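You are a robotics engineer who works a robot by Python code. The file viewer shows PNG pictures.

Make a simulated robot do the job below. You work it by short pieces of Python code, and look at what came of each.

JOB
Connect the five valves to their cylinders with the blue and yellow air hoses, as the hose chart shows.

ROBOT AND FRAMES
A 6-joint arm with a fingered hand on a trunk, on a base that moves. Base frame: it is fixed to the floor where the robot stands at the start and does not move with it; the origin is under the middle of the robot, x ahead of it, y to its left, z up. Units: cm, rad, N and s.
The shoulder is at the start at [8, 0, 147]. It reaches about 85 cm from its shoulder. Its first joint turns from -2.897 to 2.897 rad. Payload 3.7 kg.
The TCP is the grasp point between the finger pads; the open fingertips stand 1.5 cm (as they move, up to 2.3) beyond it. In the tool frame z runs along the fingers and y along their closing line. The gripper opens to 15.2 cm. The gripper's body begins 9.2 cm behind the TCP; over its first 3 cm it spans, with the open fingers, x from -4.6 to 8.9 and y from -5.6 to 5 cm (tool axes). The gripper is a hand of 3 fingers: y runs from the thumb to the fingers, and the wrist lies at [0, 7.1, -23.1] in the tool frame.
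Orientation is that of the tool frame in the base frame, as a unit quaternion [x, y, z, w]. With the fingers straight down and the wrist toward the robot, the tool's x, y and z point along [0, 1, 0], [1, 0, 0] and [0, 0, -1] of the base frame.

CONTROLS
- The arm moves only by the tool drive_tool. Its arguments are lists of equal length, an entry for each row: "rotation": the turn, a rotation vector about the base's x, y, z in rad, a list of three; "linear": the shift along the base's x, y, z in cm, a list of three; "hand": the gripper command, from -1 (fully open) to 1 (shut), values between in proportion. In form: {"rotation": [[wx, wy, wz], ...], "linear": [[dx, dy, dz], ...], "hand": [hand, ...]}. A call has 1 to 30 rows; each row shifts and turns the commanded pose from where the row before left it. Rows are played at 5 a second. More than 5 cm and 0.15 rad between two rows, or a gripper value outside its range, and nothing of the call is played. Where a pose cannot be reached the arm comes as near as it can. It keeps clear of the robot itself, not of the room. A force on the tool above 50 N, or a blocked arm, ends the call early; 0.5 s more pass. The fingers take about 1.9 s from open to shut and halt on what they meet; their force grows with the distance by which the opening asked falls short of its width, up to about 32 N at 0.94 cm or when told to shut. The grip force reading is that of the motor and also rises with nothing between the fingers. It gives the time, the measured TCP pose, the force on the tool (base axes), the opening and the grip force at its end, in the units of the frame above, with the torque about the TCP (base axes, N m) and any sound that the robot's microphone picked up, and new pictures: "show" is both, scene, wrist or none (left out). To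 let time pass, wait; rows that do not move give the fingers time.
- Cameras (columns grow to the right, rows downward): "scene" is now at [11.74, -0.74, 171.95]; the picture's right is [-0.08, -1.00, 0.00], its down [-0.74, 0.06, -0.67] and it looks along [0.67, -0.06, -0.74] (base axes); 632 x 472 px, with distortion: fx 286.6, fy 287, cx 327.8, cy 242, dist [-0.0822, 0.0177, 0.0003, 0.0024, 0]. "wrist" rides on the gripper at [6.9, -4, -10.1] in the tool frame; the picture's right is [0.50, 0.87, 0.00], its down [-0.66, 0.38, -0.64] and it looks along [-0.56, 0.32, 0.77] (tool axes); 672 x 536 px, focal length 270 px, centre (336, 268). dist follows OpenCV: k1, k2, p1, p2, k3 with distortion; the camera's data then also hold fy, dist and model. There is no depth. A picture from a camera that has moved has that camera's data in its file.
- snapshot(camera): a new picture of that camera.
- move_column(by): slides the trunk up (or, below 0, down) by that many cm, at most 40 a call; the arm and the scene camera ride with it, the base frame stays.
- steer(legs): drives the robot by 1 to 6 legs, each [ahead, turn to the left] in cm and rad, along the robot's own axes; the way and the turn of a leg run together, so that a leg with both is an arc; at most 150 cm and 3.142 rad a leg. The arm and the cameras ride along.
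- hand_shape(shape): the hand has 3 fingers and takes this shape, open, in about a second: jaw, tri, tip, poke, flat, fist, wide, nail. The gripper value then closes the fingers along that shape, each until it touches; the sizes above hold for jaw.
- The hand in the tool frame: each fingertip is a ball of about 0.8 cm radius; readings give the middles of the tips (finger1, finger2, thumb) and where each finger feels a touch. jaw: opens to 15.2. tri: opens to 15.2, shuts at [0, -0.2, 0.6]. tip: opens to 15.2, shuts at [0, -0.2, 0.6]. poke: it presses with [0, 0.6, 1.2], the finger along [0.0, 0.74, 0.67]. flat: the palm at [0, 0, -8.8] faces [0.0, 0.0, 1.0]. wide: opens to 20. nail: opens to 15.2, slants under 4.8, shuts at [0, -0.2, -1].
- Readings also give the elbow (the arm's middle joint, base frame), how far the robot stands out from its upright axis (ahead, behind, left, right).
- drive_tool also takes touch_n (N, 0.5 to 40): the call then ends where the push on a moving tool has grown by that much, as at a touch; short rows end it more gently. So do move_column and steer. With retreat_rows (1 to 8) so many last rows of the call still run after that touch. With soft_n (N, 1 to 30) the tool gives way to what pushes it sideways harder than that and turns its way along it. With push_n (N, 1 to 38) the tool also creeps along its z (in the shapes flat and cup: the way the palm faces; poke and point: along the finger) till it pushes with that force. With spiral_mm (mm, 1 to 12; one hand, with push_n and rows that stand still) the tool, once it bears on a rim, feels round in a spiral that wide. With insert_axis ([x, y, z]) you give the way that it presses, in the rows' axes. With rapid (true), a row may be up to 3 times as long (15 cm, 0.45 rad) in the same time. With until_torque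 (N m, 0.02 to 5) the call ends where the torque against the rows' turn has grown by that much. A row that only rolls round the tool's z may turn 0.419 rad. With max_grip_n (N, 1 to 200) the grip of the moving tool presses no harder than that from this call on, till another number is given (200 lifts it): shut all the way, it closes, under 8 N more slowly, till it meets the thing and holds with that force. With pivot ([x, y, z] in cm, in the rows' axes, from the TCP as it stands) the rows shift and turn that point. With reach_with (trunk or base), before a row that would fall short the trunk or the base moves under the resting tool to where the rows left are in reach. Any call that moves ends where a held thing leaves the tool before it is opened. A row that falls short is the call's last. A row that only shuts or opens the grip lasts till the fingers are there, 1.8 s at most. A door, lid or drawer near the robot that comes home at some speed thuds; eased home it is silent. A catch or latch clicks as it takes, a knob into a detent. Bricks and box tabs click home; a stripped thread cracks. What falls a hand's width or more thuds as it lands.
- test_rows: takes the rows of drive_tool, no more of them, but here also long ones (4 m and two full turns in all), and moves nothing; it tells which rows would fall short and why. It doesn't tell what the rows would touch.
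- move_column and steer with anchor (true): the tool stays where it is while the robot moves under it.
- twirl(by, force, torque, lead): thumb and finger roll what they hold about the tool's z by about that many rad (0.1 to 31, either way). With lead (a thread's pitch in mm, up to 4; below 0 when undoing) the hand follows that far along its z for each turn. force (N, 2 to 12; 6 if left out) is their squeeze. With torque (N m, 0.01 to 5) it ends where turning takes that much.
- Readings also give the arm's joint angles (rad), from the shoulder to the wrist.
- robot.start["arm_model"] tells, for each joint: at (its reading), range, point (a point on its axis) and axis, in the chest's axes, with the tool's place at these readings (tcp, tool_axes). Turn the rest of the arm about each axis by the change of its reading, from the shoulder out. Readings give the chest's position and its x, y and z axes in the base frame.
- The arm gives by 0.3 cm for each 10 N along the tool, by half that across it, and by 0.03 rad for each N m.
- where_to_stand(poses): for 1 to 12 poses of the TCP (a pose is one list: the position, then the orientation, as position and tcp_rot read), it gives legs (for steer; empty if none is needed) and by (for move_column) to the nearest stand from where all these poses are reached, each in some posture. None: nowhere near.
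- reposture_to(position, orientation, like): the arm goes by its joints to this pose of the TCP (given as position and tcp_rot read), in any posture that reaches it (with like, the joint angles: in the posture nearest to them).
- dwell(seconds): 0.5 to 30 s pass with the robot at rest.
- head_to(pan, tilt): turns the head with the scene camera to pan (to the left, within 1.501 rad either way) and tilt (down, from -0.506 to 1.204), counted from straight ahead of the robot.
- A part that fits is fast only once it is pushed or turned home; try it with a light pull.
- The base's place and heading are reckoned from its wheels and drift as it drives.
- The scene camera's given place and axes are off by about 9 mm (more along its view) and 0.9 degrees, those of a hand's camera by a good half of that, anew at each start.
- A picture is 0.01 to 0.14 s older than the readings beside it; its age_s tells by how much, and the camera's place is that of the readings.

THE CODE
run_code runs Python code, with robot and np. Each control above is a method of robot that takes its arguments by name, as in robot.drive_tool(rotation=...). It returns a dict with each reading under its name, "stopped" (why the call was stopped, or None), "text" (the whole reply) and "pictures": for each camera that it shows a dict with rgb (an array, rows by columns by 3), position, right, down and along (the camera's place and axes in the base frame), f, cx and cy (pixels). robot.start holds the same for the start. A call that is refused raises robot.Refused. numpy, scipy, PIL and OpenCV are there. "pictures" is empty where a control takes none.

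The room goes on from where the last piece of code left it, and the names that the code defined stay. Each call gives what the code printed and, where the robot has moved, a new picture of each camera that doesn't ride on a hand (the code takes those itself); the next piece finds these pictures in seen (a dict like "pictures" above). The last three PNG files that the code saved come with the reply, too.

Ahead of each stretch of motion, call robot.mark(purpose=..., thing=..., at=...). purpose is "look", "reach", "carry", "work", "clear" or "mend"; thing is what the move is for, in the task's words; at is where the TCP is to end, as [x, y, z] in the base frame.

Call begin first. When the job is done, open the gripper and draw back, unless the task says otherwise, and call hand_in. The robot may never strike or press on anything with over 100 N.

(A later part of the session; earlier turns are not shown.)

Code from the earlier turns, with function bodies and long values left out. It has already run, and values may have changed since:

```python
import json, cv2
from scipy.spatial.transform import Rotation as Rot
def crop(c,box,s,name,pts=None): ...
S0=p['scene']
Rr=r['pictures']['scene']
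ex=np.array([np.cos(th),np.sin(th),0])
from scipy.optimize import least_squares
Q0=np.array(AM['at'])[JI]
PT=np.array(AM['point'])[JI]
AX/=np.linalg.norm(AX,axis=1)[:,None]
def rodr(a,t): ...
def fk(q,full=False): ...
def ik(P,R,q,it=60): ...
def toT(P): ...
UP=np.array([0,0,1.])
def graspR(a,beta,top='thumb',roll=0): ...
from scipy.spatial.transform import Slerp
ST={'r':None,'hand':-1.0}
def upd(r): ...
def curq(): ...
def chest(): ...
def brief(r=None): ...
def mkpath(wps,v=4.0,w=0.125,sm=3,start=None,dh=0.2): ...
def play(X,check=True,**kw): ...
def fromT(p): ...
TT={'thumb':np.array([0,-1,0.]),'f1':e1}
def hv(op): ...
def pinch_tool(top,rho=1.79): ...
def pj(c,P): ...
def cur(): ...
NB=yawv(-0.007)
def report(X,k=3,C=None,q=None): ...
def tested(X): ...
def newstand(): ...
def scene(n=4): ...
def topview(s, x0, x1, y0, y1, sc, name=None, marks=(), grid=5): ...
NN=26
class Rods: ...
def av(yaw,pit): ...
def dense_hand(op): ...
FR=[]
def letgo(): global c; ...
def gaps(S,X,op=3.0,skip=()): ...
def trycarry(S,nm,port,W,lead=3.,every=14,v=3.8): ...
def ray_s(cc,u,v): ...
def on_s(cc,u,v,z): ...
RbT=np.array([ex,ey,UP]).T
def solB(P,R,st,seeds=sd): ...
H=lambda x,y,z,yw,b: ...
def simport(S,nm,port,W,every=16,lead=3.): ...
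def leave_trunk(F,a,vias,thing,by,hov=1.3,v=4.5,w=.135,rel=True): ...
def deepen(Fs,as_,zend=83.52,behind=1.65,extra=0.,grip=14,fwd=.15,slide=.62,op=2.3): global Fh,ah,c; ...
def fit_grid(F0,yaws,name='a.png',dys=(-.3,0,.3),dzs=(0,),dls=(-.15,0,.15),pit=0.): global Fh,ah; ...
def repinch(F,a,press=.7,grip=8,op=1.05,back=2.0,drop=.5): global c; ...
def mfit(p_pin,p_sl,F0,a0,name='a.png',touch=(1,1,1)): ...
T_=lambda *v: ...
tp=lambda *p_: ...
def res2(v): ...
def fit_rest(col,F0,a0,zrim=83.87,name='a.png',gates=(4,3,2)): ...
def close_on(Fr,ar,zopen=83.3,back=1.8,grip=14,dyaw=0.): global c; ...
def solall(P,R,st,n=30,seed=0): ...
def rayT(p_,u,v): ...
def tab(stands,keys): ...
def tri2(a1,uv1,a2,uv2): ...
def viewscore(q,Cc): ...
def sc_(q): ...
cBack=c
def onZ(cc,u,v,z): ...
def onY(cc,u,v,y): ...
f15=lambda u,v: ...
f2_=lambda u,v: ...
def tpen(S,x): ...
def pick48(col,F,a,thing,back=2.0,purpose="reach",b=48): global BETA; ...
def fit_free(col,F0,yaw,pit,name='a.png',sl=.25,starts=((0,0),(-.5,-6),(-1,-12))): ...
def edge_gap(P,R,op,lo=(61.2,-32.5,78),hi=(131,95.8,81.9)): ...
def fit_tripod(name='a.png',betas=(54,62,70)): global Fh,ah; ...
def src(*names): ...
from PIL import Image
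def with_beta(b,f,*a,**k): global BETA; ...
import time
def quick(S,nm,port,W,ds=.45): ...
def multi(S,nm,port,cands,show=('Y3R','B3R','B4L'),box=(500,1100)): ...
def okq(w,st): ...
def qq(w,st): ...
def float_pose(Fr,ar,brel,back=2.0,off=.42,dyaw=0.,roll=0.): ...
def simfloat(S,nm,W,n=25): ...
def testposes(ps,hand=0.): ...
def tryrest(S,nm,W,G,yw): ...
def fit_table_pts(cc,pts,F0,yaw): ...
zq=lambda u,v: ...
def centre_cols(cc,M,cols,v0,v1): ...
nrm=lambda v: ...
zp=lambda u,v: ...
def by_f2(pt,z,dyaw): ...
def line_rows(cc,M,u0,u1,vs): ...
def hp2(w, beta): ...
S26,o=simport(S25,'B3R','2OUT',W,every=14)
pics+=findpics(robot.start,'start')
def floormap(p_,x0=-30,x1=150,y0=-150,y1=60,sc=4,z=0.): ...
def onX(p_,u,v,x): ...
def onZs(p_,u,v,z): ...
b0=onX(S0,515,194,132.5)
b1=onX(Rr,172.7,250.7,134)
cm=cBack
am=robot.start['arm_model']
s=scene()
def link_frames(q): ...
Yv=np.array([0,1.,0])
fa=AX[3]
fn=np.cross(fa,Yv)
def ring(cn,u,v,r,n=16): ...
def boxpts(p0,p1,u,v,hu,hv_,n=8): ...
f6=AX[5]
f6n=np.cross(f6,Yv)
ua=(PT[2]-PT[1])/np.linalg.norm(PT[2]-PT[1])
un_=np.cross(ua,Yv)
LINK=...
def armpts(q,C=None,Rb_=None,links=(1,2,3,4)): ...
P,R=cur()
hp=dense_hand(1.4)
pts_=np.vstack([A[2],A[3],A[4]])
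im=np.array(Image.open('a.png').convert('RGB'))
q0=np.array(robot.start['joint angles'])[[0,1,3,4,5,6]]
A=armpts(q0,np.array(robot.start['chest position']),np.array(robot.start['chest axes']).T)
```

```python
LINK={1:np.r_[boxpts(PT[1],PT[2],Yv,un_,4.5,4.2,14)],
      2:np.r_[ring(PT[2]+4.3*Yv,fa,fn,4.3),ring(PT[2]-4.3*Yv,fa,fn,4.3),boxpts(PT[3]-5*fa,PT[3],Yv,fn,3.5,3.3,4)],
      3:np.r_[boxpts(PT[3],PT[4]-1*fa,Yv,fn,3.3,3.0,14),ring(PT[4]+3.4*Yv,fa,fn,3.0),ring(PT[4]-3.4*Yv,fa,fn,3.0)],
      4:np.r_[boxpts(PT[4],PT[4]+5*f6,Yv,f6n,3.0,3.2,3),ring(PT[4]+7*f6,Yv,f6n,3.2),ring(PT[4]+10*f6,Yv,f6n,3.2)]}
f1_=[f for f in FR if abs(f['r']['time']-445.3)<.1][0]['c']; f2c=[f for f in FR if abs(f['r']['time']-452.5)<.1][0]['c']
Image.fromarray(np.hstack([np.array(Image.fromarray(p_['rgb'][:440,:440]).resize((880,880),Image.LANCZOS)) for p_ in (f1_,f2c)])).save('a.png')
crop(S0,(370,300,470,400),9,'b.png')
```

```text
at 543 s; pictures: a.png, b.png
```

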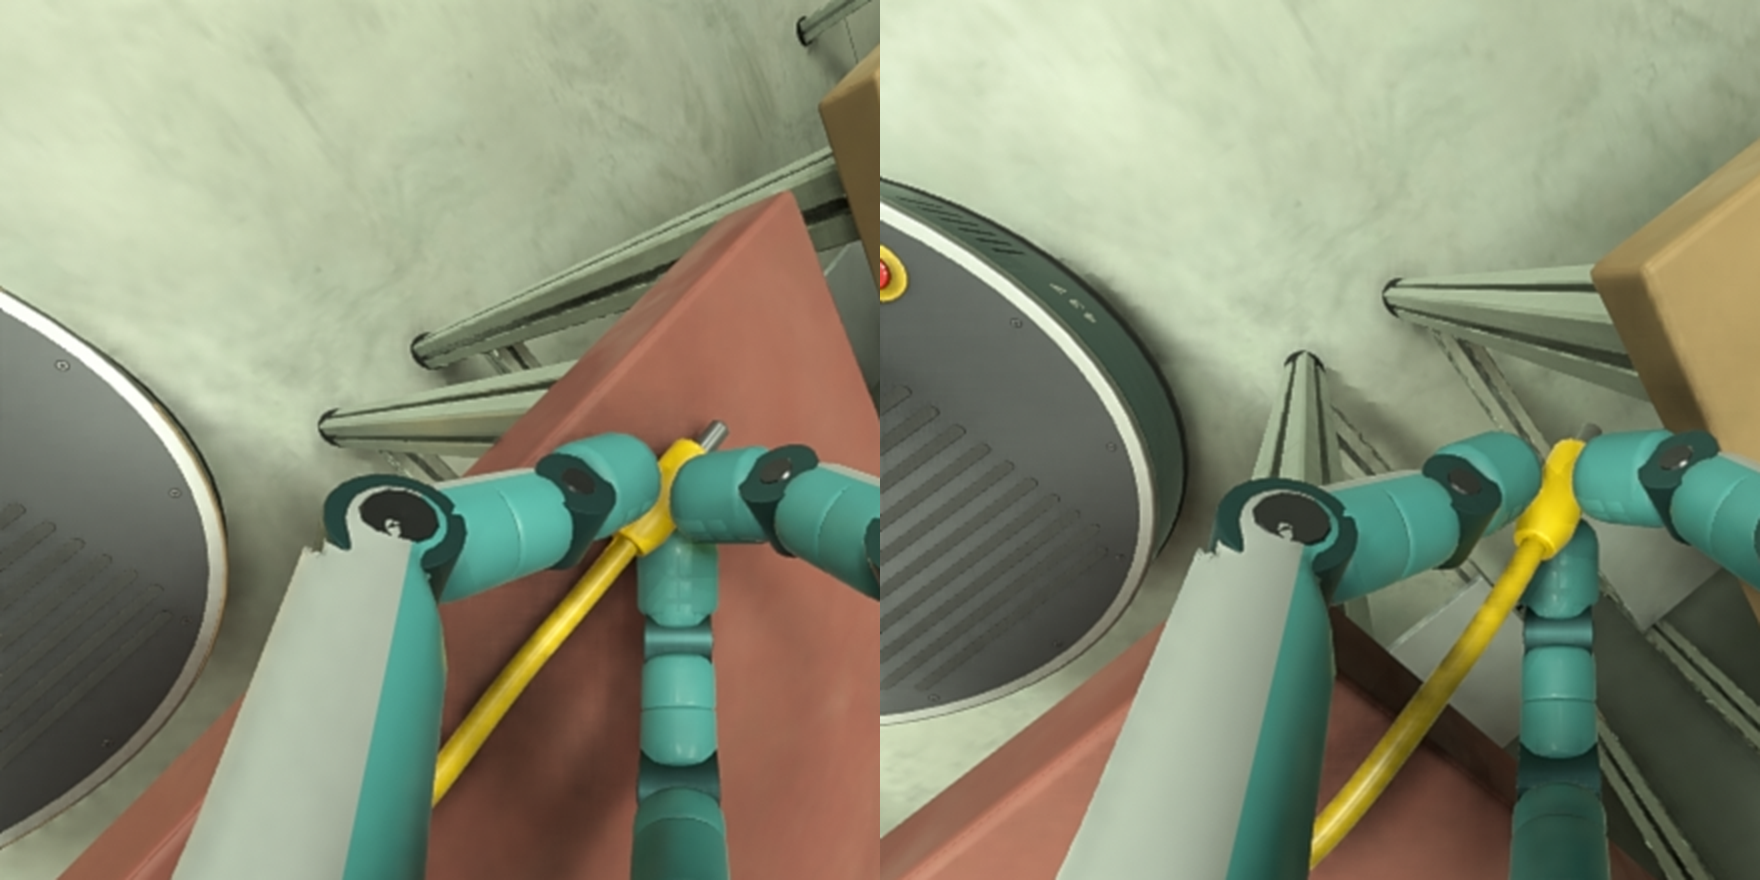

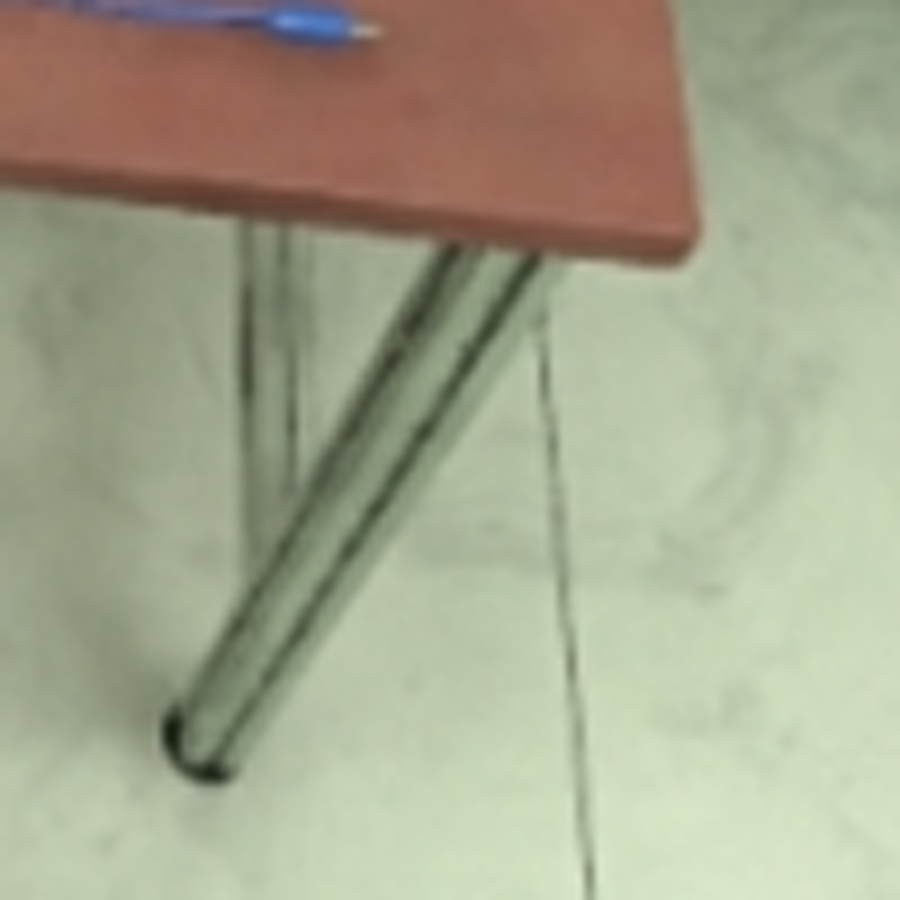

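```python
r1=[(0,288),(60,322),(120,372),(180,440),(218,510),(226,560),(216,630),(185,690),(110,765),(0,848)]
r2=[(880,195),(950,225),(1020,268),(1090,340),(1135,410),(1153,480),(1148,550),(1120,610),(1050,670),(960,708),(880,722)]
def rs(v):
    o=[]
    for cc,pp,u0 in ((f1_,r1,0),(f2c,r2,880)):
        for u,w_ in pp:
            p_=onZ(cc,(u-u0)/2,w_/2,v[3]); o.append(np.hypot(p_[0]-v[0],p_[1]-v[1])-v[2])
    return np.array(o)
o=least_squares(rs,[47,54,27,25]); print(o.x.round(1),o.fun.round(1),toT(np.r_[ST['r']['robot x, y, heading'][:2],0]))
print('bottom rim',[np.hypot(*(onZ(f2c,(u-880)/2,v/2,z)[:2]-o.x[:2])).round(1) for (u,v) in ((1000,232),(1130,340),(1186,470)) for z in (3,)])
print('left leg foot',onZ(f1_,331/2,428/2,0),onZ(f2c,(1303-880)/2,362/2,0))
print('right leg foot',onZs(S0,370+205/9,300+745/9,0),onZs(S0,370+238/9,300+770/9,1))
print(ST['r']['stands out'])
```

```text
[46.7 53.4 27.2 22.5] [-0.2 -0.  -0.2 -0.1  0.3  0.3  0.3  0.1 -0.4  0.3 -0.5  0.1  0.6  0.3  0.2 -0.3 -0.4 -0.3 -0.2  0.1  0.1] [47.11 53.9   0.  ]
bottom rim [np.float64(25.7), np.float64(25.3), np.float64(26.6)]
left leg foot [65.64 91.46  0.  ] [65.25 92.72  0.  ]
right leg foot [ 65.01 -27.52   0.  ] [ 63.45 -29.41   1.  ]
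[58.7, 26.8, 30.4, 32.4]
at 543 s; pictures: none, as the robot has not moved
```

```python
ENV=dict(bx=(111.6,112.6),by=-19.,gy=(-15.,-10.),gx=127.3,gz=121.5,wall=132.3,tr=-32.)
def boxd(W,lo,hi):
    d=np.maximum(np.array(lo)-W,W-np.array(hi)); return np.linalg.norm(np.maximum(d,0),axis=1)+np.minimum(d.max(1),0)
def envd(W,table=True):
    E_=ENV; n_=np.array([E_['gz']-81.9,E_['gx']-E_['bx'][1]]); n_/=np.linalg.norm(n_)
    dg=np.c_[(W[:,0]-E_['gx'])*n_[0]+(W[:,2]-81.9)*n_[1],np.maximum(E_['gy'][0]-W[:,1],W[:,1]-E_['gy'][1]),E_['bx'][1]-W[:,0]]
    D={'board':boxd(W,(E_['bx'][0],E_['by'],81.9),(E_['bx'][1],81,145.3)),'gusset':np.linalg.norm(np.maximum(dg,0),axis=1)+np.minimum(dg.max(1),0),
       'wall':E_['wall']-W[:,0],'cyl':boxd(W,(103,-16,82),(111.6,80,111)),'shelf':np.minimum(boxd(W,(90.5,-200,68),(133,-72,89)),boxd(W,(98,-200,89),(133,-78,115)))}
    if table: D['table']=boxd(W,(61,E_['tr'],78),(130.5,95.5,81.9))
    return D
def standCR(st):   # (x,y,heading deg,trunk z) -> chest pose in the base frame
    return fromT(np.array([st[0],st[1],st[3]],float)),rodr(UP,np.radians(st[2]))@RbT
def armclear(q,st,op=2.4,detail=False,CR=None):
    C_,R_=standCR(st) if CR is None else CR; A=armpts(q,C_,R_); P_,Rt=fk(q); hp=dense_hand(op)[:-2]; Wh=toT(C_+(P_+hp[:,:3]@Rt.T)@R_.T); out={}
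    for k,v in envd(toT(np.vstack(list(A.values())))).items(): out['arm-'+k]=v.min()
    for k,v in envd(Wh,False).items(): out['hand-'+k]=(v-hp[:,3]).min()
    out['cam-table']=Wh[-1,2]-2-81.9
    k=min(out,key=out.get); return (out[k],k) if not detail else {k:round(v,1) for k,v in out.items() if v<6}
def rpose(pt,yaw,beta,top,roll=0.,z=82.9):
    R_=graspR(fromT(av(yaw,0)),np.radians(beta),top,np.radians(roll)); return fromT([pt[0],pt[1],z])-R_@pinch_tool(top,1.6),R_
def solS(P_,R_,st,q=None):
    C_,Rb_=standCR(st); d=Rb_.T@(P_-C_); best=None
    for s_ in ([q] if q is not None else [])+[np.array([-np.arctan2(d[1],d[0]-8),.7,.8,a4,-1.5,a6]) for a4,a6 in ((0,0),(.6,1),(-.6,-1),(0,2.5),(0,-2.5))]:
        q_,e=ik(d,Rb_.T@R_,s_,it=40)
        if e<.02 and q_[4]<0 and q_[2]>.38: return q_
    return None
print(TT.keys(),RbT.round(3),np.linalg.norm(fk(np.array([0,0,.38,0,0,0]),True)[2][4]-PT[1]))
t0=time.time()
for pt in ((125,2),(121,2),(117,2)):
    out=[]
    for top in ('f1','f2','thumb'):
        for yaw in (65,80,90,100,115):
            for beta in (18,30,42):
                P_,R_=rpose(pt,yaw,beta,top); wr=toT(P_+R_@np.array([0,7.1,-23.1])); hz=np.hypot(wr[0]-110,wr[1]+58)
                if hz>59.5: continue
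                h=min(147.5,wr[2]+np.sqrt(59.8**2-hz**2)); st=(102,-58.5,4,h); q=solS(P_,R_,st)
                if q is not None: out.append((*armclear(q,st),top,yaw,beta,round(h),wr.round(0).tolist(),q.round(1).tolist()))
    out.sort(key=lambda o:-o[0]); print(pt)
    for o in out[:5]: print('  ',round(o[0],1),*o[1:])
print(time.time()-t0)
```

```text
dict_keys(['thumb', 'f1']) [[ 0.97  0.23  0.  ]
 [-0.23  0.97  0.  ]
 [ 0.    0.    1.  ]] 60.55992092380848
Traceback (most recent call last):
  File "code434", line 34, in <module>
    P_,R_=rpose(pt,yaw,beta,top); wr=toT(P_+R_@np.array([0,7.1,-23.1])); hz=np.hypot(wr[0]-110,wr[1]+58)
          ~~~~~^^^^^^^^^^^^^^^^^
  File "code434", line 20, in rpose
    R_=graspR(fromT(av(yaw,0)),np.radians(beta),top,np.radians(roll)); return fromT([pt[0],pt[1],z])-R_@pinch_tool(top,1.6),R_
                                                                                                        ~~~~~~~~~~^^^^^^^^^
  File "code20", line 4, in pinch_tool
    def pinch_tool(top,rho=1.79): return -0.5*rho*TT[top]+np.array([0,0,0.6])
                                                  ~~^^^^^
KeyError: 'f2'
at 543 s; pictures: none, as the robot has not moved
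```

```python
import time
s=scene(); Image.fromarray(s['rgb']).resize((1264,944),Image.LANCZOS).save('a.png')
topview(s,55,132,-35,100,8,'b.png',grid=10)
import inspect
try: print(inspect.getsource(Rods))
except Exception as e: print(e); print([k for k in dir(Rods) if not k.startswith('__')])
print(S26.names,NN,ENV)
print(ST['r']['text'])
```

```text
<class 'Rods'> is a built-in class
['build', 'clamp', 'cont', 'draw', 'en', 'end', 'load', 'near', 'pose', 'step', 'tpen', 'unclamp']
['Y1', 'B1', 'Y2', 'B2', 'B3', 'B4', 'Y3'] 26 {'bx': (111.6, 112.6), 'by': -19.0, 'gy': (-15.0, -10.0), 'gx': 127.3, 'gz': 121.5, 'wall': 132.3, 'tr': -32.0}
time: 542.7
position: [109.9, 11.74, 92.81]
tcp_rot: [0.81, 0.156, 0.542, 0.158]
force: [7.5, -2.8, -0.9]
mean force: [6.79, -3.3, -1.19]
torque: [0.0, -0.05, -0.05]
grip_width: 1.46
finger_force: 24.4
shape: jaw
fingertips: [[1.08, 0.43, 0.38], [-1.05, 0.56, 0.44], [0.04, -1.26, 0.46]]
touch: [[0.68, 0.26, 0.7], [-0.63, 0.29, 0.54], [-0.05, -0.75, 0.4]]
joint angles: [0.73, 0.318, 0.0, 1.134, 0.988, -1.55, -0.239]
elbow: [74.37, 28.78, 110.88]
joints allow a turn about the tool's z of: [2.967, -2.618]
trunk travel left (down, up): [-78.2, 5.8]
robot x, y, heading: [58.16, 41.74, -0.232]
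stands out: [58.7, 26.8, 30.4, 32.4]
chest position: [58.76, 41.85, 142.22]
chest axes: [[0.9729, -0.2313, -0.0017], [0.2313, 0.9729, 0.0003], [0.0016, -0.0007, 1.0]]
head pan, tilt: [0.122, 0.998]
at 543 s; pictures: a.png, b.png
```

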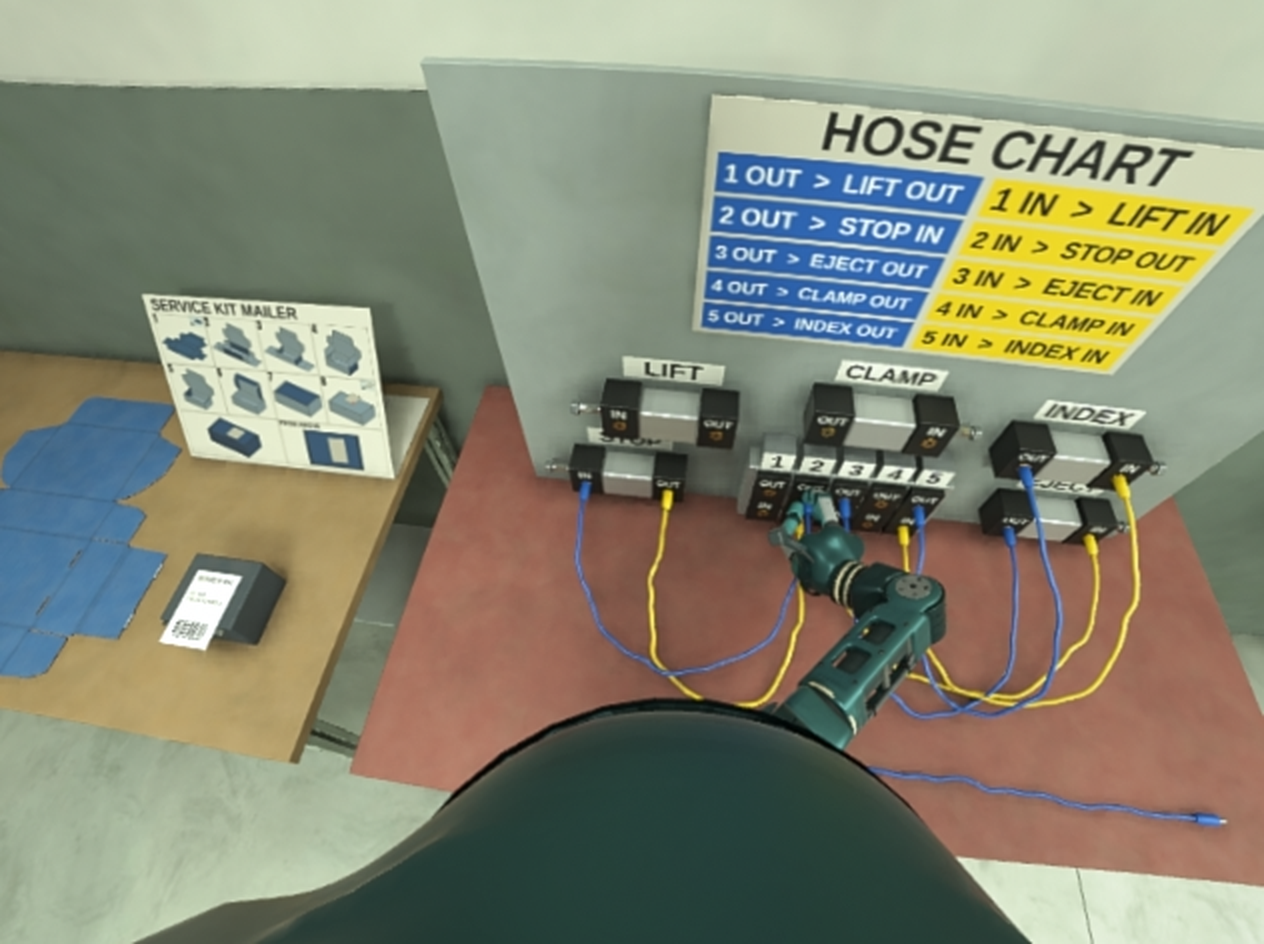

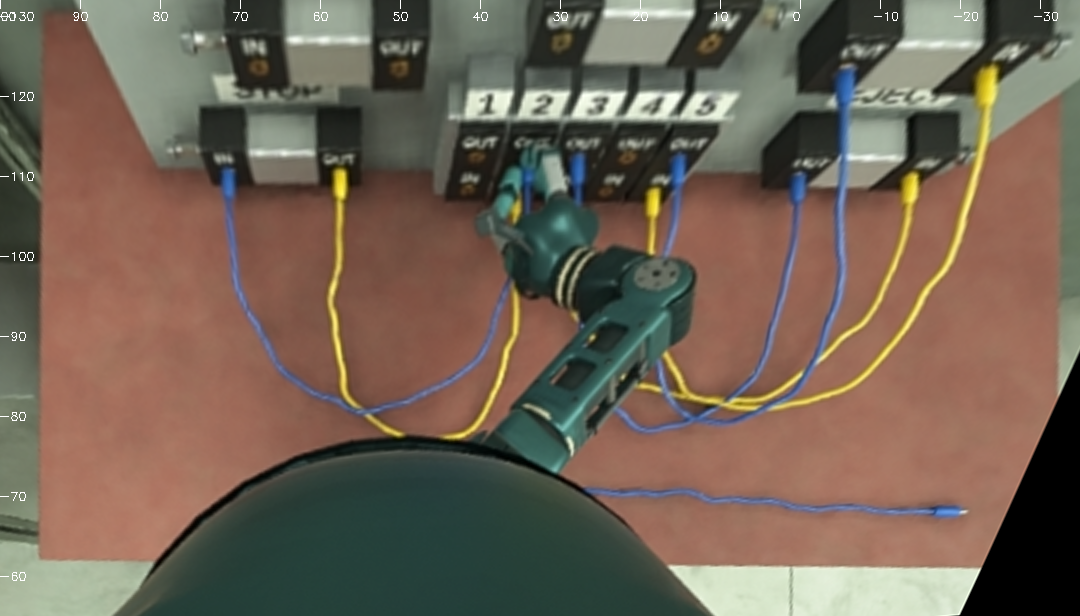

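```python
sc_list=[(p_,o) for p_,o in pics if o['rgb'].shape[0]==472] if isinstance(pics[0],tuple) else None
print(len(sc_list)); seenp=set()
for p_,o in sc_list:
    k=tuple(toT(np.array(o['position'])).round(0))+tuple(toT(np.array(o['along'])).round(1))
    if k in seenp: continue
    seenp.add(k); print(p_,toT(np.array(o['position'])).round(1),toT(np.array(o['along'])).round(2))
Image.fromarray(robot.start['pictures']['scene']['rgb']).resize((1264,944),Image.LANCZOS).save('a.png')
```

```text
41
S0 [ 11.6   2.  172. ] [ 0.67  0.1  -0.74]
L [  4.3  10.5 174.1] [ 0.11  0.82 -0.57]
Rr [  7.7  -8.  174.1] [ 0.4  -0.72 -0.57]
B1 [ -4.1 -10.3 174.1] [-0.49 -0.66 -0.57]
B2 [-11.   -1.4 174.1] [-0.82  0.12 -0.57]
S1 [ 10.2   5.2 171.8] [ 0.62  0.23 -0.75]
s [ 59.2  55.  169.3] [ 0.54  0.05 -0.84]
S2 [ 57.8  21.1 170.6] [ 0.54  0.07 -0.84]
S3 [ 57.8  21.1 164.7] [ 0.54  0.07 -0.84]
S4 [ 58.   21.1 159.8] [ 0.54  0.07 -0.84]
cs4 [ 59.3  21.  158.4] [ 0.54  0.05 -0.84]
PICS[0][1] [ 58.1  21.1 163.6] [ 0.54  0.07 -0.84]
PICS[12][1] [ 59.1  21.1 162.3] [ 0.54  0.05 -0.84]
s0 [ 13.1   2.  170.8] [ 0.67  0.08 -0.74]
cc [ 59.1  21.1 167.6] [ 0.54  0.05 -0.84]
sM [ 45.8  64.8 162.5] [-0.01  0.54 -0.84]
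sB [ 59.3  55.  157.3] [ 0.54  0.05 -0.84]
at 543 s; pictures: a.png
```

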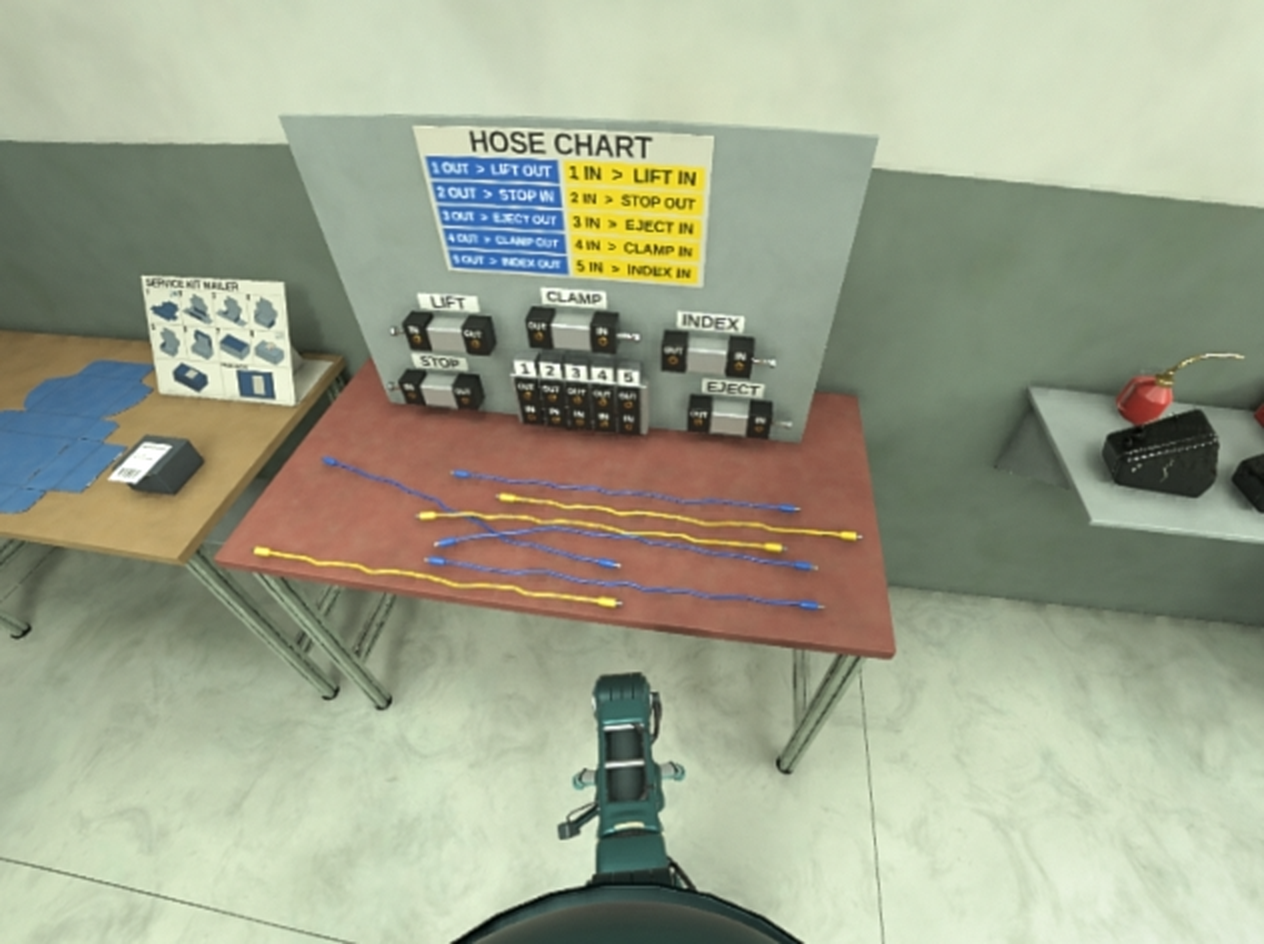

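```python
TT['f2']=np.array([-.866,.5,0])
t0=time.time()
def search(pt,st3,tops=('f1','f2'),yaws=(75,90,105),betas=(10,20,30,40),rolls=(-20,-10,0,10,20,30),hs=(120,128,136),n=3):
    out=[]
    for top in tops:
      for yw in yaws:
        for b in betas:
          for ro in rolls:
            P_,R_=rpose(pt,yw,b,top,ro); q=None
            W_=toT(P_+R_@np.array([0,7.1,-23.1]))
            if W_[0]>128.5 or W_[0]<117: continue
            for h in hs:
                st=(*st3,h); sh=np.array([st[0]+8*np.cos(np.radians(st[2])),st[1]+8*np.sin(np.radians(st[2])),h])
                if np.linalg.norm(W_-sh)>61: continue
                q=solS(P_,R_,st,q)
                if q is None: continue
                d,k=armclear(q,st); out.append((round(d,1),k,top,yw,b,ro,h,q.round(2).tolist(),W_.round(0).tolist()))
    out.sort(key=lambda o:-o[0]); return out[:n]
for pt in [(116,-3),(120,-3),(126,0)]:
    print(pt,round(time.time()-t0))
    for o in search(pt,(101,-58.5,5),yaws=(90,),n=4): print('  ',o)
```

```text
(116, -3) 0
   (np.float64(-2.6), 'hand-cyl', 'f1', 90, 20, 10, 128, [-1.16, 0.82, 0.81, 0.74, -1.88, 0.75], [126.0, -7.0, 105.0])
   (np.float64(-2.9), 'hand-gusset', 'f2', 90, 20, 20, 128, [-1.3, 0.73, 1.07, -0.25, -1.78, -1.18], [118.0, -7.0, 107.0])
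   (np.float64(-2.9), 'hand-gusset', 'f2', 90, 20, 20, 136, [-1.3, 0.76, 0.7, -0.25, -1.46, -1.1], [118.0, -7.0, 107.0])
   (np.float64(-2.9), 'hand-gusset', 'f2', 90, 20, 30, 120, [-1.22, 0.81, 1.17, -0.08, -2.01, -1.25], [123.0, -7.0, 107.0])
(120, -3) 1
   (np.float64(-0.9), 'hand-gusset', 'f2', 90, 10, 30, 120, [-1.17, 1.05, 0.68, -0.14, -1.88, -1.39], [127.0, -3.0, 107.0])
   (np.float64(-1.9), 'hand-board', 'f1', 90, 20, 0, 128, [-1.16, 0.81, 0.87, 0.57, -1.89, 0.74], [126.0, -7.0, 107.0])
   (np.float64(-2.0), 'hand-gusset', 'f2', 90, 30, 30, 120, [-1.13, 0.71, 1.34, -0.03, -1.93, -1.22], [126.0, -11.0, 106.0])
   (np.float64(-2.0), 'hand-gusset', 'f2', 90, 30, 30, 128, [-1.13, 0.65, 1.15, -0.03, -1.68, -1.21], [126.0, -11.0, 106.0])
(126, 0) 3
   (np.float64(0.0), 'arm-wall', 'f1', 90, 20, -10, 120, [-1.14, 1.01, 0.79, 0.41, -1.96, 0.73], [128.0, -4.0, 107.0])
   (np.float64(-0.2), 'arm-wall', 'f1', 90, 30, -10, 120, [-1.12, 0.84, 1.12, 0.47, -1.96, 0.69], [128.0, -8.0, 106.0])
   (np.float64(-0.2), 'arm-wall', 'f1', 90, 30, -10, 128, [-1.12, 0.8, 0.89, 0.43, -1.73, 0.57], [128.0, -8.0, 106.0])
   (np.float64(-0.2), 'hand-wall', 'f2', 90, 30, 10, 136, [-1.19, 0.8, 0.58, -0.4, -1.17, -1.05], [124.0, -8.0, 106.0])
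at 543 s; pictures: none, as the robot has not moved
```

```python
for q in ([-1.15,0.1,1.6,.3,-1.9,.5],[-1.15,0.0,1.75,.3,-1.95,.5],[-1.15,-.1,1.8,.3,-1.95,.5],[-1.15,-.2,1.85,.3,-1.95,.5],[-1.15,0,1.55,.3,-1.9,.5]):
    q=np.array(q,float); P_,R_=fk(q); print(q,'tcp',P_.round(1),'z axis',R_[:,2].round(2),'wrist',(P_+R_@[0,7.1,-23.1]).round(1))
    for st in [(47.1,53.9,0,142.3),(36,60,-45,142.3),(32,30,-93,142.3),(30,-35,-93,142.3),(38,-55,-45,142.3),(56,-62.6,0,142.3),(85,-60,5,142.3),(101,-58.5,5,142.3)]:
        print('    ',st,armclear(q,st,3.,True))
print(toT(chest()[0]),ST['r']['robot x, y, heading'],toT(np.r_[ST['r']['robot x, y, heading'][:2],0]),np.degrees(np.arctan2(ex[1],ex[0])))
```

```text
[-1.15  0.1   1.6   0.3  -1.9   0.5 ] tcp [ 20.7  34.9 -57.4] z axis [ 0.19  0.36 -0.91] wrist [ 21.6  30.4 -33.7]
     (47.1, 53.9, 0, 142.3) {}
     (36, 60, -45, 142.3) {}
     (32, 30, -93, 142.3) {}
     (30, -35, -93, 142.3) {}
     (38, -55, -45, 142.3) {}
     (56, -62.6, 0, 142.3) {}
     (85, -60, 5, 142.3) {'hand-cyl': np.float64(3.7)}
     (101, -58.5, 5, 142.3) {'arm-board': np.float64(5.4), 'hand-board': np.float64(2.8), 'hand-gusset': np.float64(2.8), 'hand-cyl': np.float64(4.7)}
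[-1.15  0.    1.75  0.3  -1.95  0.5 ] tcp [ 19.3  31.8 -56.6] z axis [ 0.19  0.36 -0.91] wrist [ 20.2  27.3 -32.9]
     (47.1, 53.9, 0, 142.3) {}
     (36, 60, -45, 142.3) {}
     (32, 30, -93, 142.3) {}
     (30, -35, -93, 142.3) {}
     (38, -55, -45, 142.3) {}
     (56, -62.6, 0, 142.3) {}
     (85, -60, 5, 142.3) {}
     (101, -58.5, 5, 142.3) {'hand-board': np.float64(3.1)}
[-1.15 -0.1   1.8   0.3  -1.95  0.5 ] tcp [ 17.4  27.6 -58.2] z axis [ 0.17  0.32 -0.93] wrist [ 18.8  24.2 -34.4]
     (47.1, 53.9, 0, 142.3) {}
     (36, 60, -45, 142.3) {}
     (32, 30, -93, 142.3) {}
     (30, -35, -93, 142.3) {}
     (38, -55, -45, 142.3) {}
     (56, -62.6, 0, 142.3) {}
     (85, -60, 5, 142.3) {}
     (101, -58.5, 5, 142.3) {}
[-1.15 -0.2   1.85  0.3  -1.95  0.5 ] tcp [ 15.5  23.3 -59.5] z axis [ 0.15  0.28 -0.95] wrist [ 17.4  21.  -35.5]
     (47.1, 53.9, 0, 142.3) {}
     (36, 60, -45, 142.3) {}
     (32, 30, -93, 142.3) {}
     (30, -35, -93, 142.3) {}
     (38, -55, -45, 142.3) {}
     (56, -62.6, 0, 142.3) {}
     (85, -60, 5, 142.3) {}
     (101, -58.5, 5, 142.3) {}
[-1.15  0.    1.55  0.3  -1.9   0.5 ] tcp [ 17.7  28.2 -62.1] z axis [ 0.13  0.23 -0.96] wrist [ 20.1  27.  -38.1]
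     (47.1, 53.9, 0, 142.3) {}
     (36, 60, -45, 142.3) {}
     (32, 30, -93, 142.3) {}
     (30, -35, -93, 142.3) {}
     (38, -55, -45, 142.3) {}
     (56, -62.6, 0, 142.3) {}
     (85, -60, 5, 142.3) {}
     (101, -58.5, 5, 142.3) {'hand-board': np.float64(5.2)}
[ 47.67  54.14 142.22] [58.16, 41.74, -0.232] [47.11 53.9   0.  ] -13.178029288008934
at 543 s; pictures: none, as the robot has not moved
```

```python
hp=dense_hand(3.)[:-2]; outl=[]
for q6 in (0,.7,1.4,2.1,2.8,-.7,-1.4,-2.1):
    best=None
    for q1 in np.arange(-.3,.31,.1):
      for el in np.arange(1.6,2.5,.1):
        for q4 in (-.4,0,.4):
          for q5 in (-1.95,-1.7):
            q=np.array([-1.2,q1,el,q4,q5,q6]); P_,R_=fk(q); W=P_+hp[:,:3]@R_.T; wr=P_+R_@[0,7.1,-23.1]
            lat=max((W[:,1]+hp[:,3]).max(),wr[1]+5); ah_=max((W[:,0]+hp[:,3]).max(),wr[0]+5); z=(W[:,2]-hp[:,3]).min()
            if lat<34 and ah_<27 and (best is None or z>best[0]): best=(z.round(1),lat.round(1),ah_.round(1),q.round(2).tolist(),P_.round(0).tolist(),R_[:,2].round(2).tolist())
    print(q6,best)
```

```text
0 (np.float64(-45.3), np.float64(33.0), np.float64(19.4), [-1.2, -0.3, 2.4, 0.4, -1.95, 0.0], [10.0, 31.0, -42.0], [-0.09, 0.8, -0.6])
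0.7 (np.float64(-47.3), np.float64(27.9), np.float64(26.9), [-1.2, -0.3, 2.4, 0.0, -1.95, 0.7], [24.0, 24.0, -44.0], [0.6, 0.41, -0.68])
1.4 (np.float64(-46.6), np.float64(32.8), np.float64(20.8), [-1.2, -0.2, 2.4, 0.4, -1.95, 1.4], [18.0, 26.0, -44.0], [0.42, 0.27, -0.87])
2.1 (np.float64(-46.9), np.float64(29.3), np.float64(26.9), [-1.2, -0.2, 2.4, 0.0, -1.95, 2.1], [23.0, 16.0, -44.0], [0.47, -0.32, -0.82])
2.8 (np.float64(-45.3), np.float64(31.5), np.float64(21.1), [-1.2, -0.1, 2.4, 0.4, -1.95, 2.8], [12.0, 21.0, -43.0], [-0.09, -0.26, -0.96])
-0.7 (np.float64(-44.2), np.float64(32.4), np.float64(19.4), [-1.2, -0.3, 2.4, 0.4, -1.95, -0.7], [4.0, 29.0, -41.0], [-0.5, 0.71, -0.48])
-1.4 (np.float64(-41.9), np.float64(31.8), np.float64(20.2), [-1.2, -0.2, 2.4, 0.4, -1.95, -1.4], [1.0, 28.0, -38.0], [-0.77, 0.42, -0.47])
-2.1 (np.float64(-38.7), np.float64(33.0), np.float64(21.6), [-1.2, 0.0, 2.4, 0.4, -1.95, -2.1], [4.0, 29.0, -36.0], [-0.75, 0.13, -0.65])
at 543 s; pictures: none, as the robot has not moved
```

```python
qT=np.array([-1.2,-.28,2.35,.25,-1.92,.6]); C,Rb=chest(); Pt,Rt=fk(qT); Pt=C+Rb@Pt; Rt=Rb@Rt
print(toT(Pt),toT(Rt[:,2]))
for st in [(47.1,53.9,0,142.3),(32,30,-93,142.3),(38,-55,-45,142.3),(56,-62.6,0,142.3),(85,-60,5,142.3),(101,-58.5,5,142.3)]: print(st,armclear(qT,st,3.,True))
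P,R=cur(); sl=Slerp([0,1],Rot.from_matrix([R,Rt])); h0=ST['hand']; ST['hand']=hv(3.6)
P1=P-2.6*NB+2.2*UP
X=mkpath([(fromT([95,39,99.5]),sl(.05).as_matrix(),hv(3.0),4),(fromT([84,56,101]),sl(.5).as_matrix(),None,4.5),(Pt,Rt,None,4.5)],start=(P1,R))
ST['hand']=h0; report(X,2); print(gaps(S26,X))
```

```text
[65.88 82.18 96.58] [ 0.36  0.58 -0.73]
(47.1, 53.9, 0, 142.3) {}
(32, 30, -93, 142.3) {}
(38, -55, -45, 142.3) {}
(56, -62.6, 0, 142.3) {}
(85, -60, 5, 142.3) {}
(101, -58.5, 5, 142.3) {}
[[  0.78   0.24   1.34   0.99  -1.66  -0.17   0.   101.54  36.61  95.06   2.35  10.53]
 [  0.82   0.16   1.54   0.99  -1.78  -0.12   0.    98.5   37.72  97.12   5.44  12.72]
 [  0.85   0.03   1.83   0.96  -1.97  -0.12   0.    93.33  41.77  99.64  10.7   15.46]
 [  0.79  -0.09   2.04   0.88  -2.01  -0.22   3.12  89.2   47.96 100.29  14.95  15.9 ]
 [  0.67  -0.21   2.25   0.77  -2.01  -0.3    5.89  85.08  54.3  100.72  18.93  16.16]
 [  0.42  -0.36   2.4    0.64  -2.01  -0.32   4.15  80.49  61.07 100.14  23.23  15.49]
 [ -0.08  -0.49   2.47   0.5   -1.95  -0.12   0.    75.62  68.11  98.96  27.7   14.25]
 [ -0.75  -0.46   2.47   0.34  -1.84   0.32   0.    70.75  75.14  97.77  32.06  13.05]
 [ -1.14  -0.32   2.38   0.26  -1.9    0.57   0.    66.69  81.01  96.78  35.64  12.09]
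 [ -1.2   -0.28   2.35   0.25  -1.92   0.6    0.    65.88  82.18  96.58  36.32  11.9 ]]
[ 1.   1.7  3.1  5.2  7.3  9.  11.  13.2 13.9 14.2 14.1 14.6 15.2 16.8 19.  21.6 23.7 24.7]
at 543 s; pictures: none, as the robot has not moved
```

```python
def jpath(qs,n=6):
    C_,Rb_=chest(); out=[]
    for qa,qb in zip(qs[:-1],qs[1:]):
        for t in np.linspace(0,1,n+1)[1:]:
            P_,R_=fk(np.array(qa)*(1-t)+np.array(qb)*t); out.append((C_+Rb_@P_,Rb_@R_))
    return out
Pv=fromT([96.5,38,98.5]); qv,e=ik(Rb.T@(Pv-C),Rb.T@R,curq()); print(qv,e)
h0=ST['hand']; ST['hand']=hv(3.6)
X=mkpath([(Pv,R,hv(3.0),3.5)]+[(p_,r_,None,4.8) for p_,r_ in jpath([qv,[-.2,-.1,2.1,.6,-1.9,.2],qT])],start=(P1,R),w=.14)
ST['hand']=h0; report(X,2); print(gaps(S26,X))
```

```text
[ 0.86  0.1   1.66  1.01 -1.82 -0.06] 0.0009296576770192825
[[  0.78   0.24   1.34   0.99  -1.66  -0.17   0.   101.54  36.61  95.06   2.35  10.53]
 [  0.81   0.16   1.52   0.99  -1.75  -0.1    0.    98.98  37.6   96.81   4.97  12.37]
 [  0.73   0.06   1.72   0.96  -1.84  -0.03   0.    97.12  43.48  98.02   6.83  13.83]
 [  0.48   0.02   1.83   0.86  -1.85   0.03   0.    96.95  52.8   97.35   7.    13.16]
 [  0.21  -0.03   1.94   0.76  -1.87   0.1    0.    94.56  61.82  97.01   9.54  12.69]
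 [ -0.08  -0.09   2.06   0.65  -1.89   0.17   0.    89.98  69.94  97.05  13.9   12.6 ]
 [ -0.4   -0.15   2.16   0.53  -1.9    0.27   0.    83.36  76.43  96.69  20.03  12.16]
 [ -0.76  -0.21   2.25   0.4   -1.91   0.42   0.    75.06  80.58  96.24  27.77  11.65]
 [ -1.12  -0.27   2.33   0.28  -1.92   0.57   0.    67.44  82.08  96.47  34.87  11.81]
 [ -1.2   -0.28   2.35   0.25  -1.92   0.6    0.    65.88  82.18  96.58  36.32  11.9 ]]
[ 1.   1.7  2.7  4.   5.2  7.2  7.3  6.6  6.9  7.7  8.2  9.4 11.7 14.5 17.8 21.2 23.5 24.7]
at 543 s; pictures: none, as the robot has not moved
```

```python
letgo()
P,R=cur(); X=mkpath([(Pv,R,hv(3.0),3.5)]+[(p_,r_,None,4.8) for p_,r_ in jpath([qv,[-.2,-.1,2.1,.6,-1.9,.2],qT])],w=.14)
robot.mark(purpose="clear",thing="stow the arm for the drive to the hoses behind the board",at=X[-1,:3].tolist())
r=play(tested(X)); brief(); print(r['stands out'],r['robot x, y, heading'])
s=scene(); Image.fromarray(s['rgb']).resize((1264,944),Image.LANCZOS).save('a.png')
```

```text
t 549.3 stop None P [82.69, 65.06, 96.55] F [-0.4, 0.0, -0.3] w 2.94 ff 0.1 q [-1.194, -0.276, 0.0, 2.346, 0.253, -1.923, 0.599] chest z 142.23
   fingertips [[1.95, 1.03, 0.56], [-2.0, 1.16, 0.57], [0.06, -2.32, 0.66]]
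   joints allow a turn about the tool's z of [2.094, -0.175]
[26.8, 26.8, 32.0, 30.4] [58.14, 41.75, -0.232]
at 549 s; pictures: scene, c.png, a.png
```

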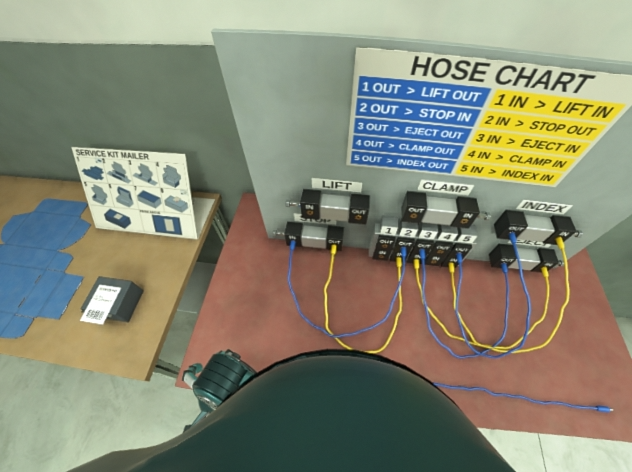

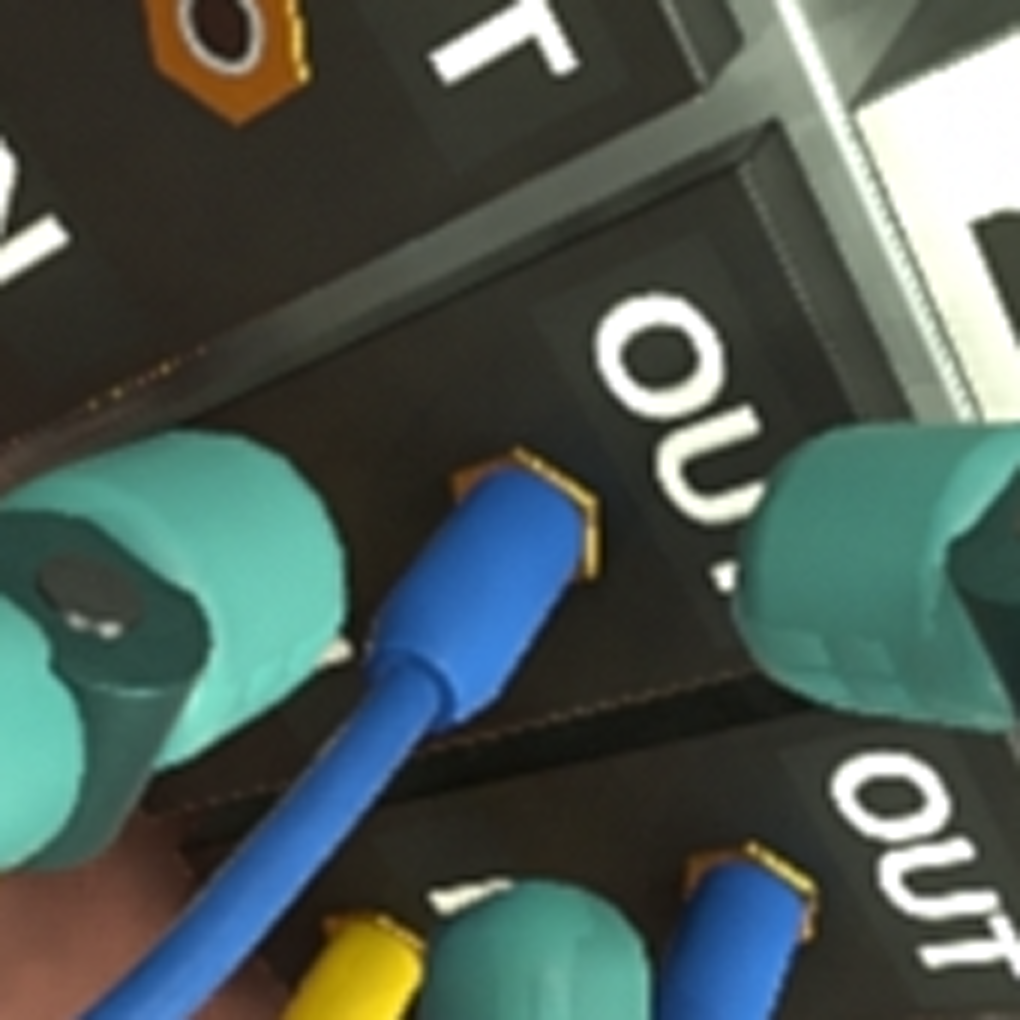

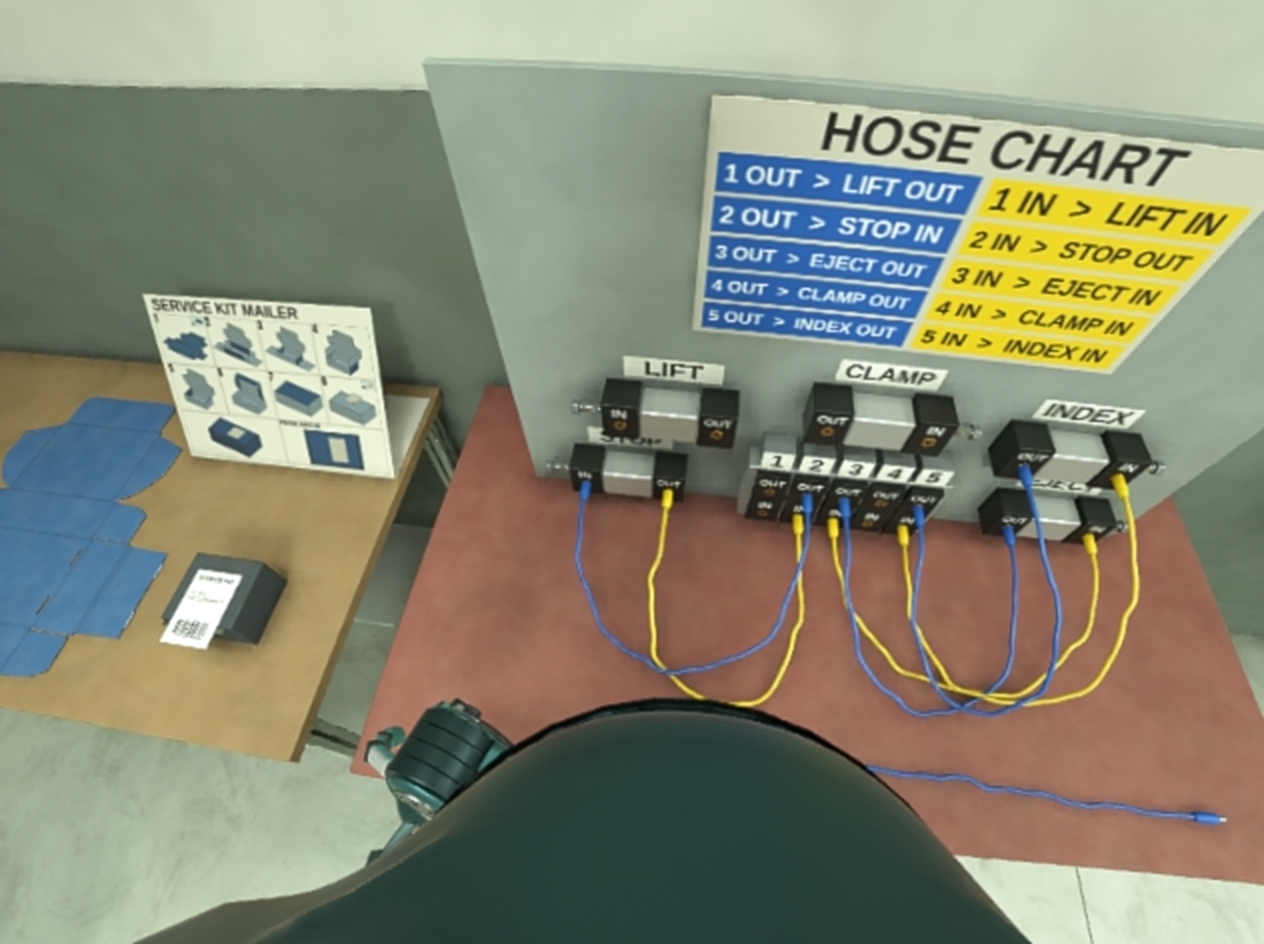

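```python
def baseT():
    x,y,h=ST['r']['robot x, y, heading']; p_=toT(np.array([x,y,0.])); return np.array([p_[0],p_[1],np.degrees(h-np.arctan2(ex[1],ex[0]))])
robot.mark(purpose="reach",thing="the hoses lying behind the board",at=fromT([124,-2,84]).tolist())
r=upd(robot.steer(legs=[[-20,-1.63],[100,0]])); newstand(); brief(); print(baseT())
s=scene(); Image.fromarray(s['rgb']).resize((1264,944),Image.LANCZOS).save('a.png')
```

```text
t 558.3 stop None P [37.15, -63.62, 96.61] F [0.1, -0.8, 0.5] w 2.94 ff 0.0 q [-1.187, -0.276, 0.0, 2.344, 0.258, -1.925, 0.592] chest z 142.17
   fingertips [[1.95, 1.03, 0.56], [-2.0, 1.16, 0.57], [0.06, -2.32, 0.66]]
   cut short leg 1
[ 24.75 -32.11 -95.68]
at 558 s; pictures: scene, a.png
```

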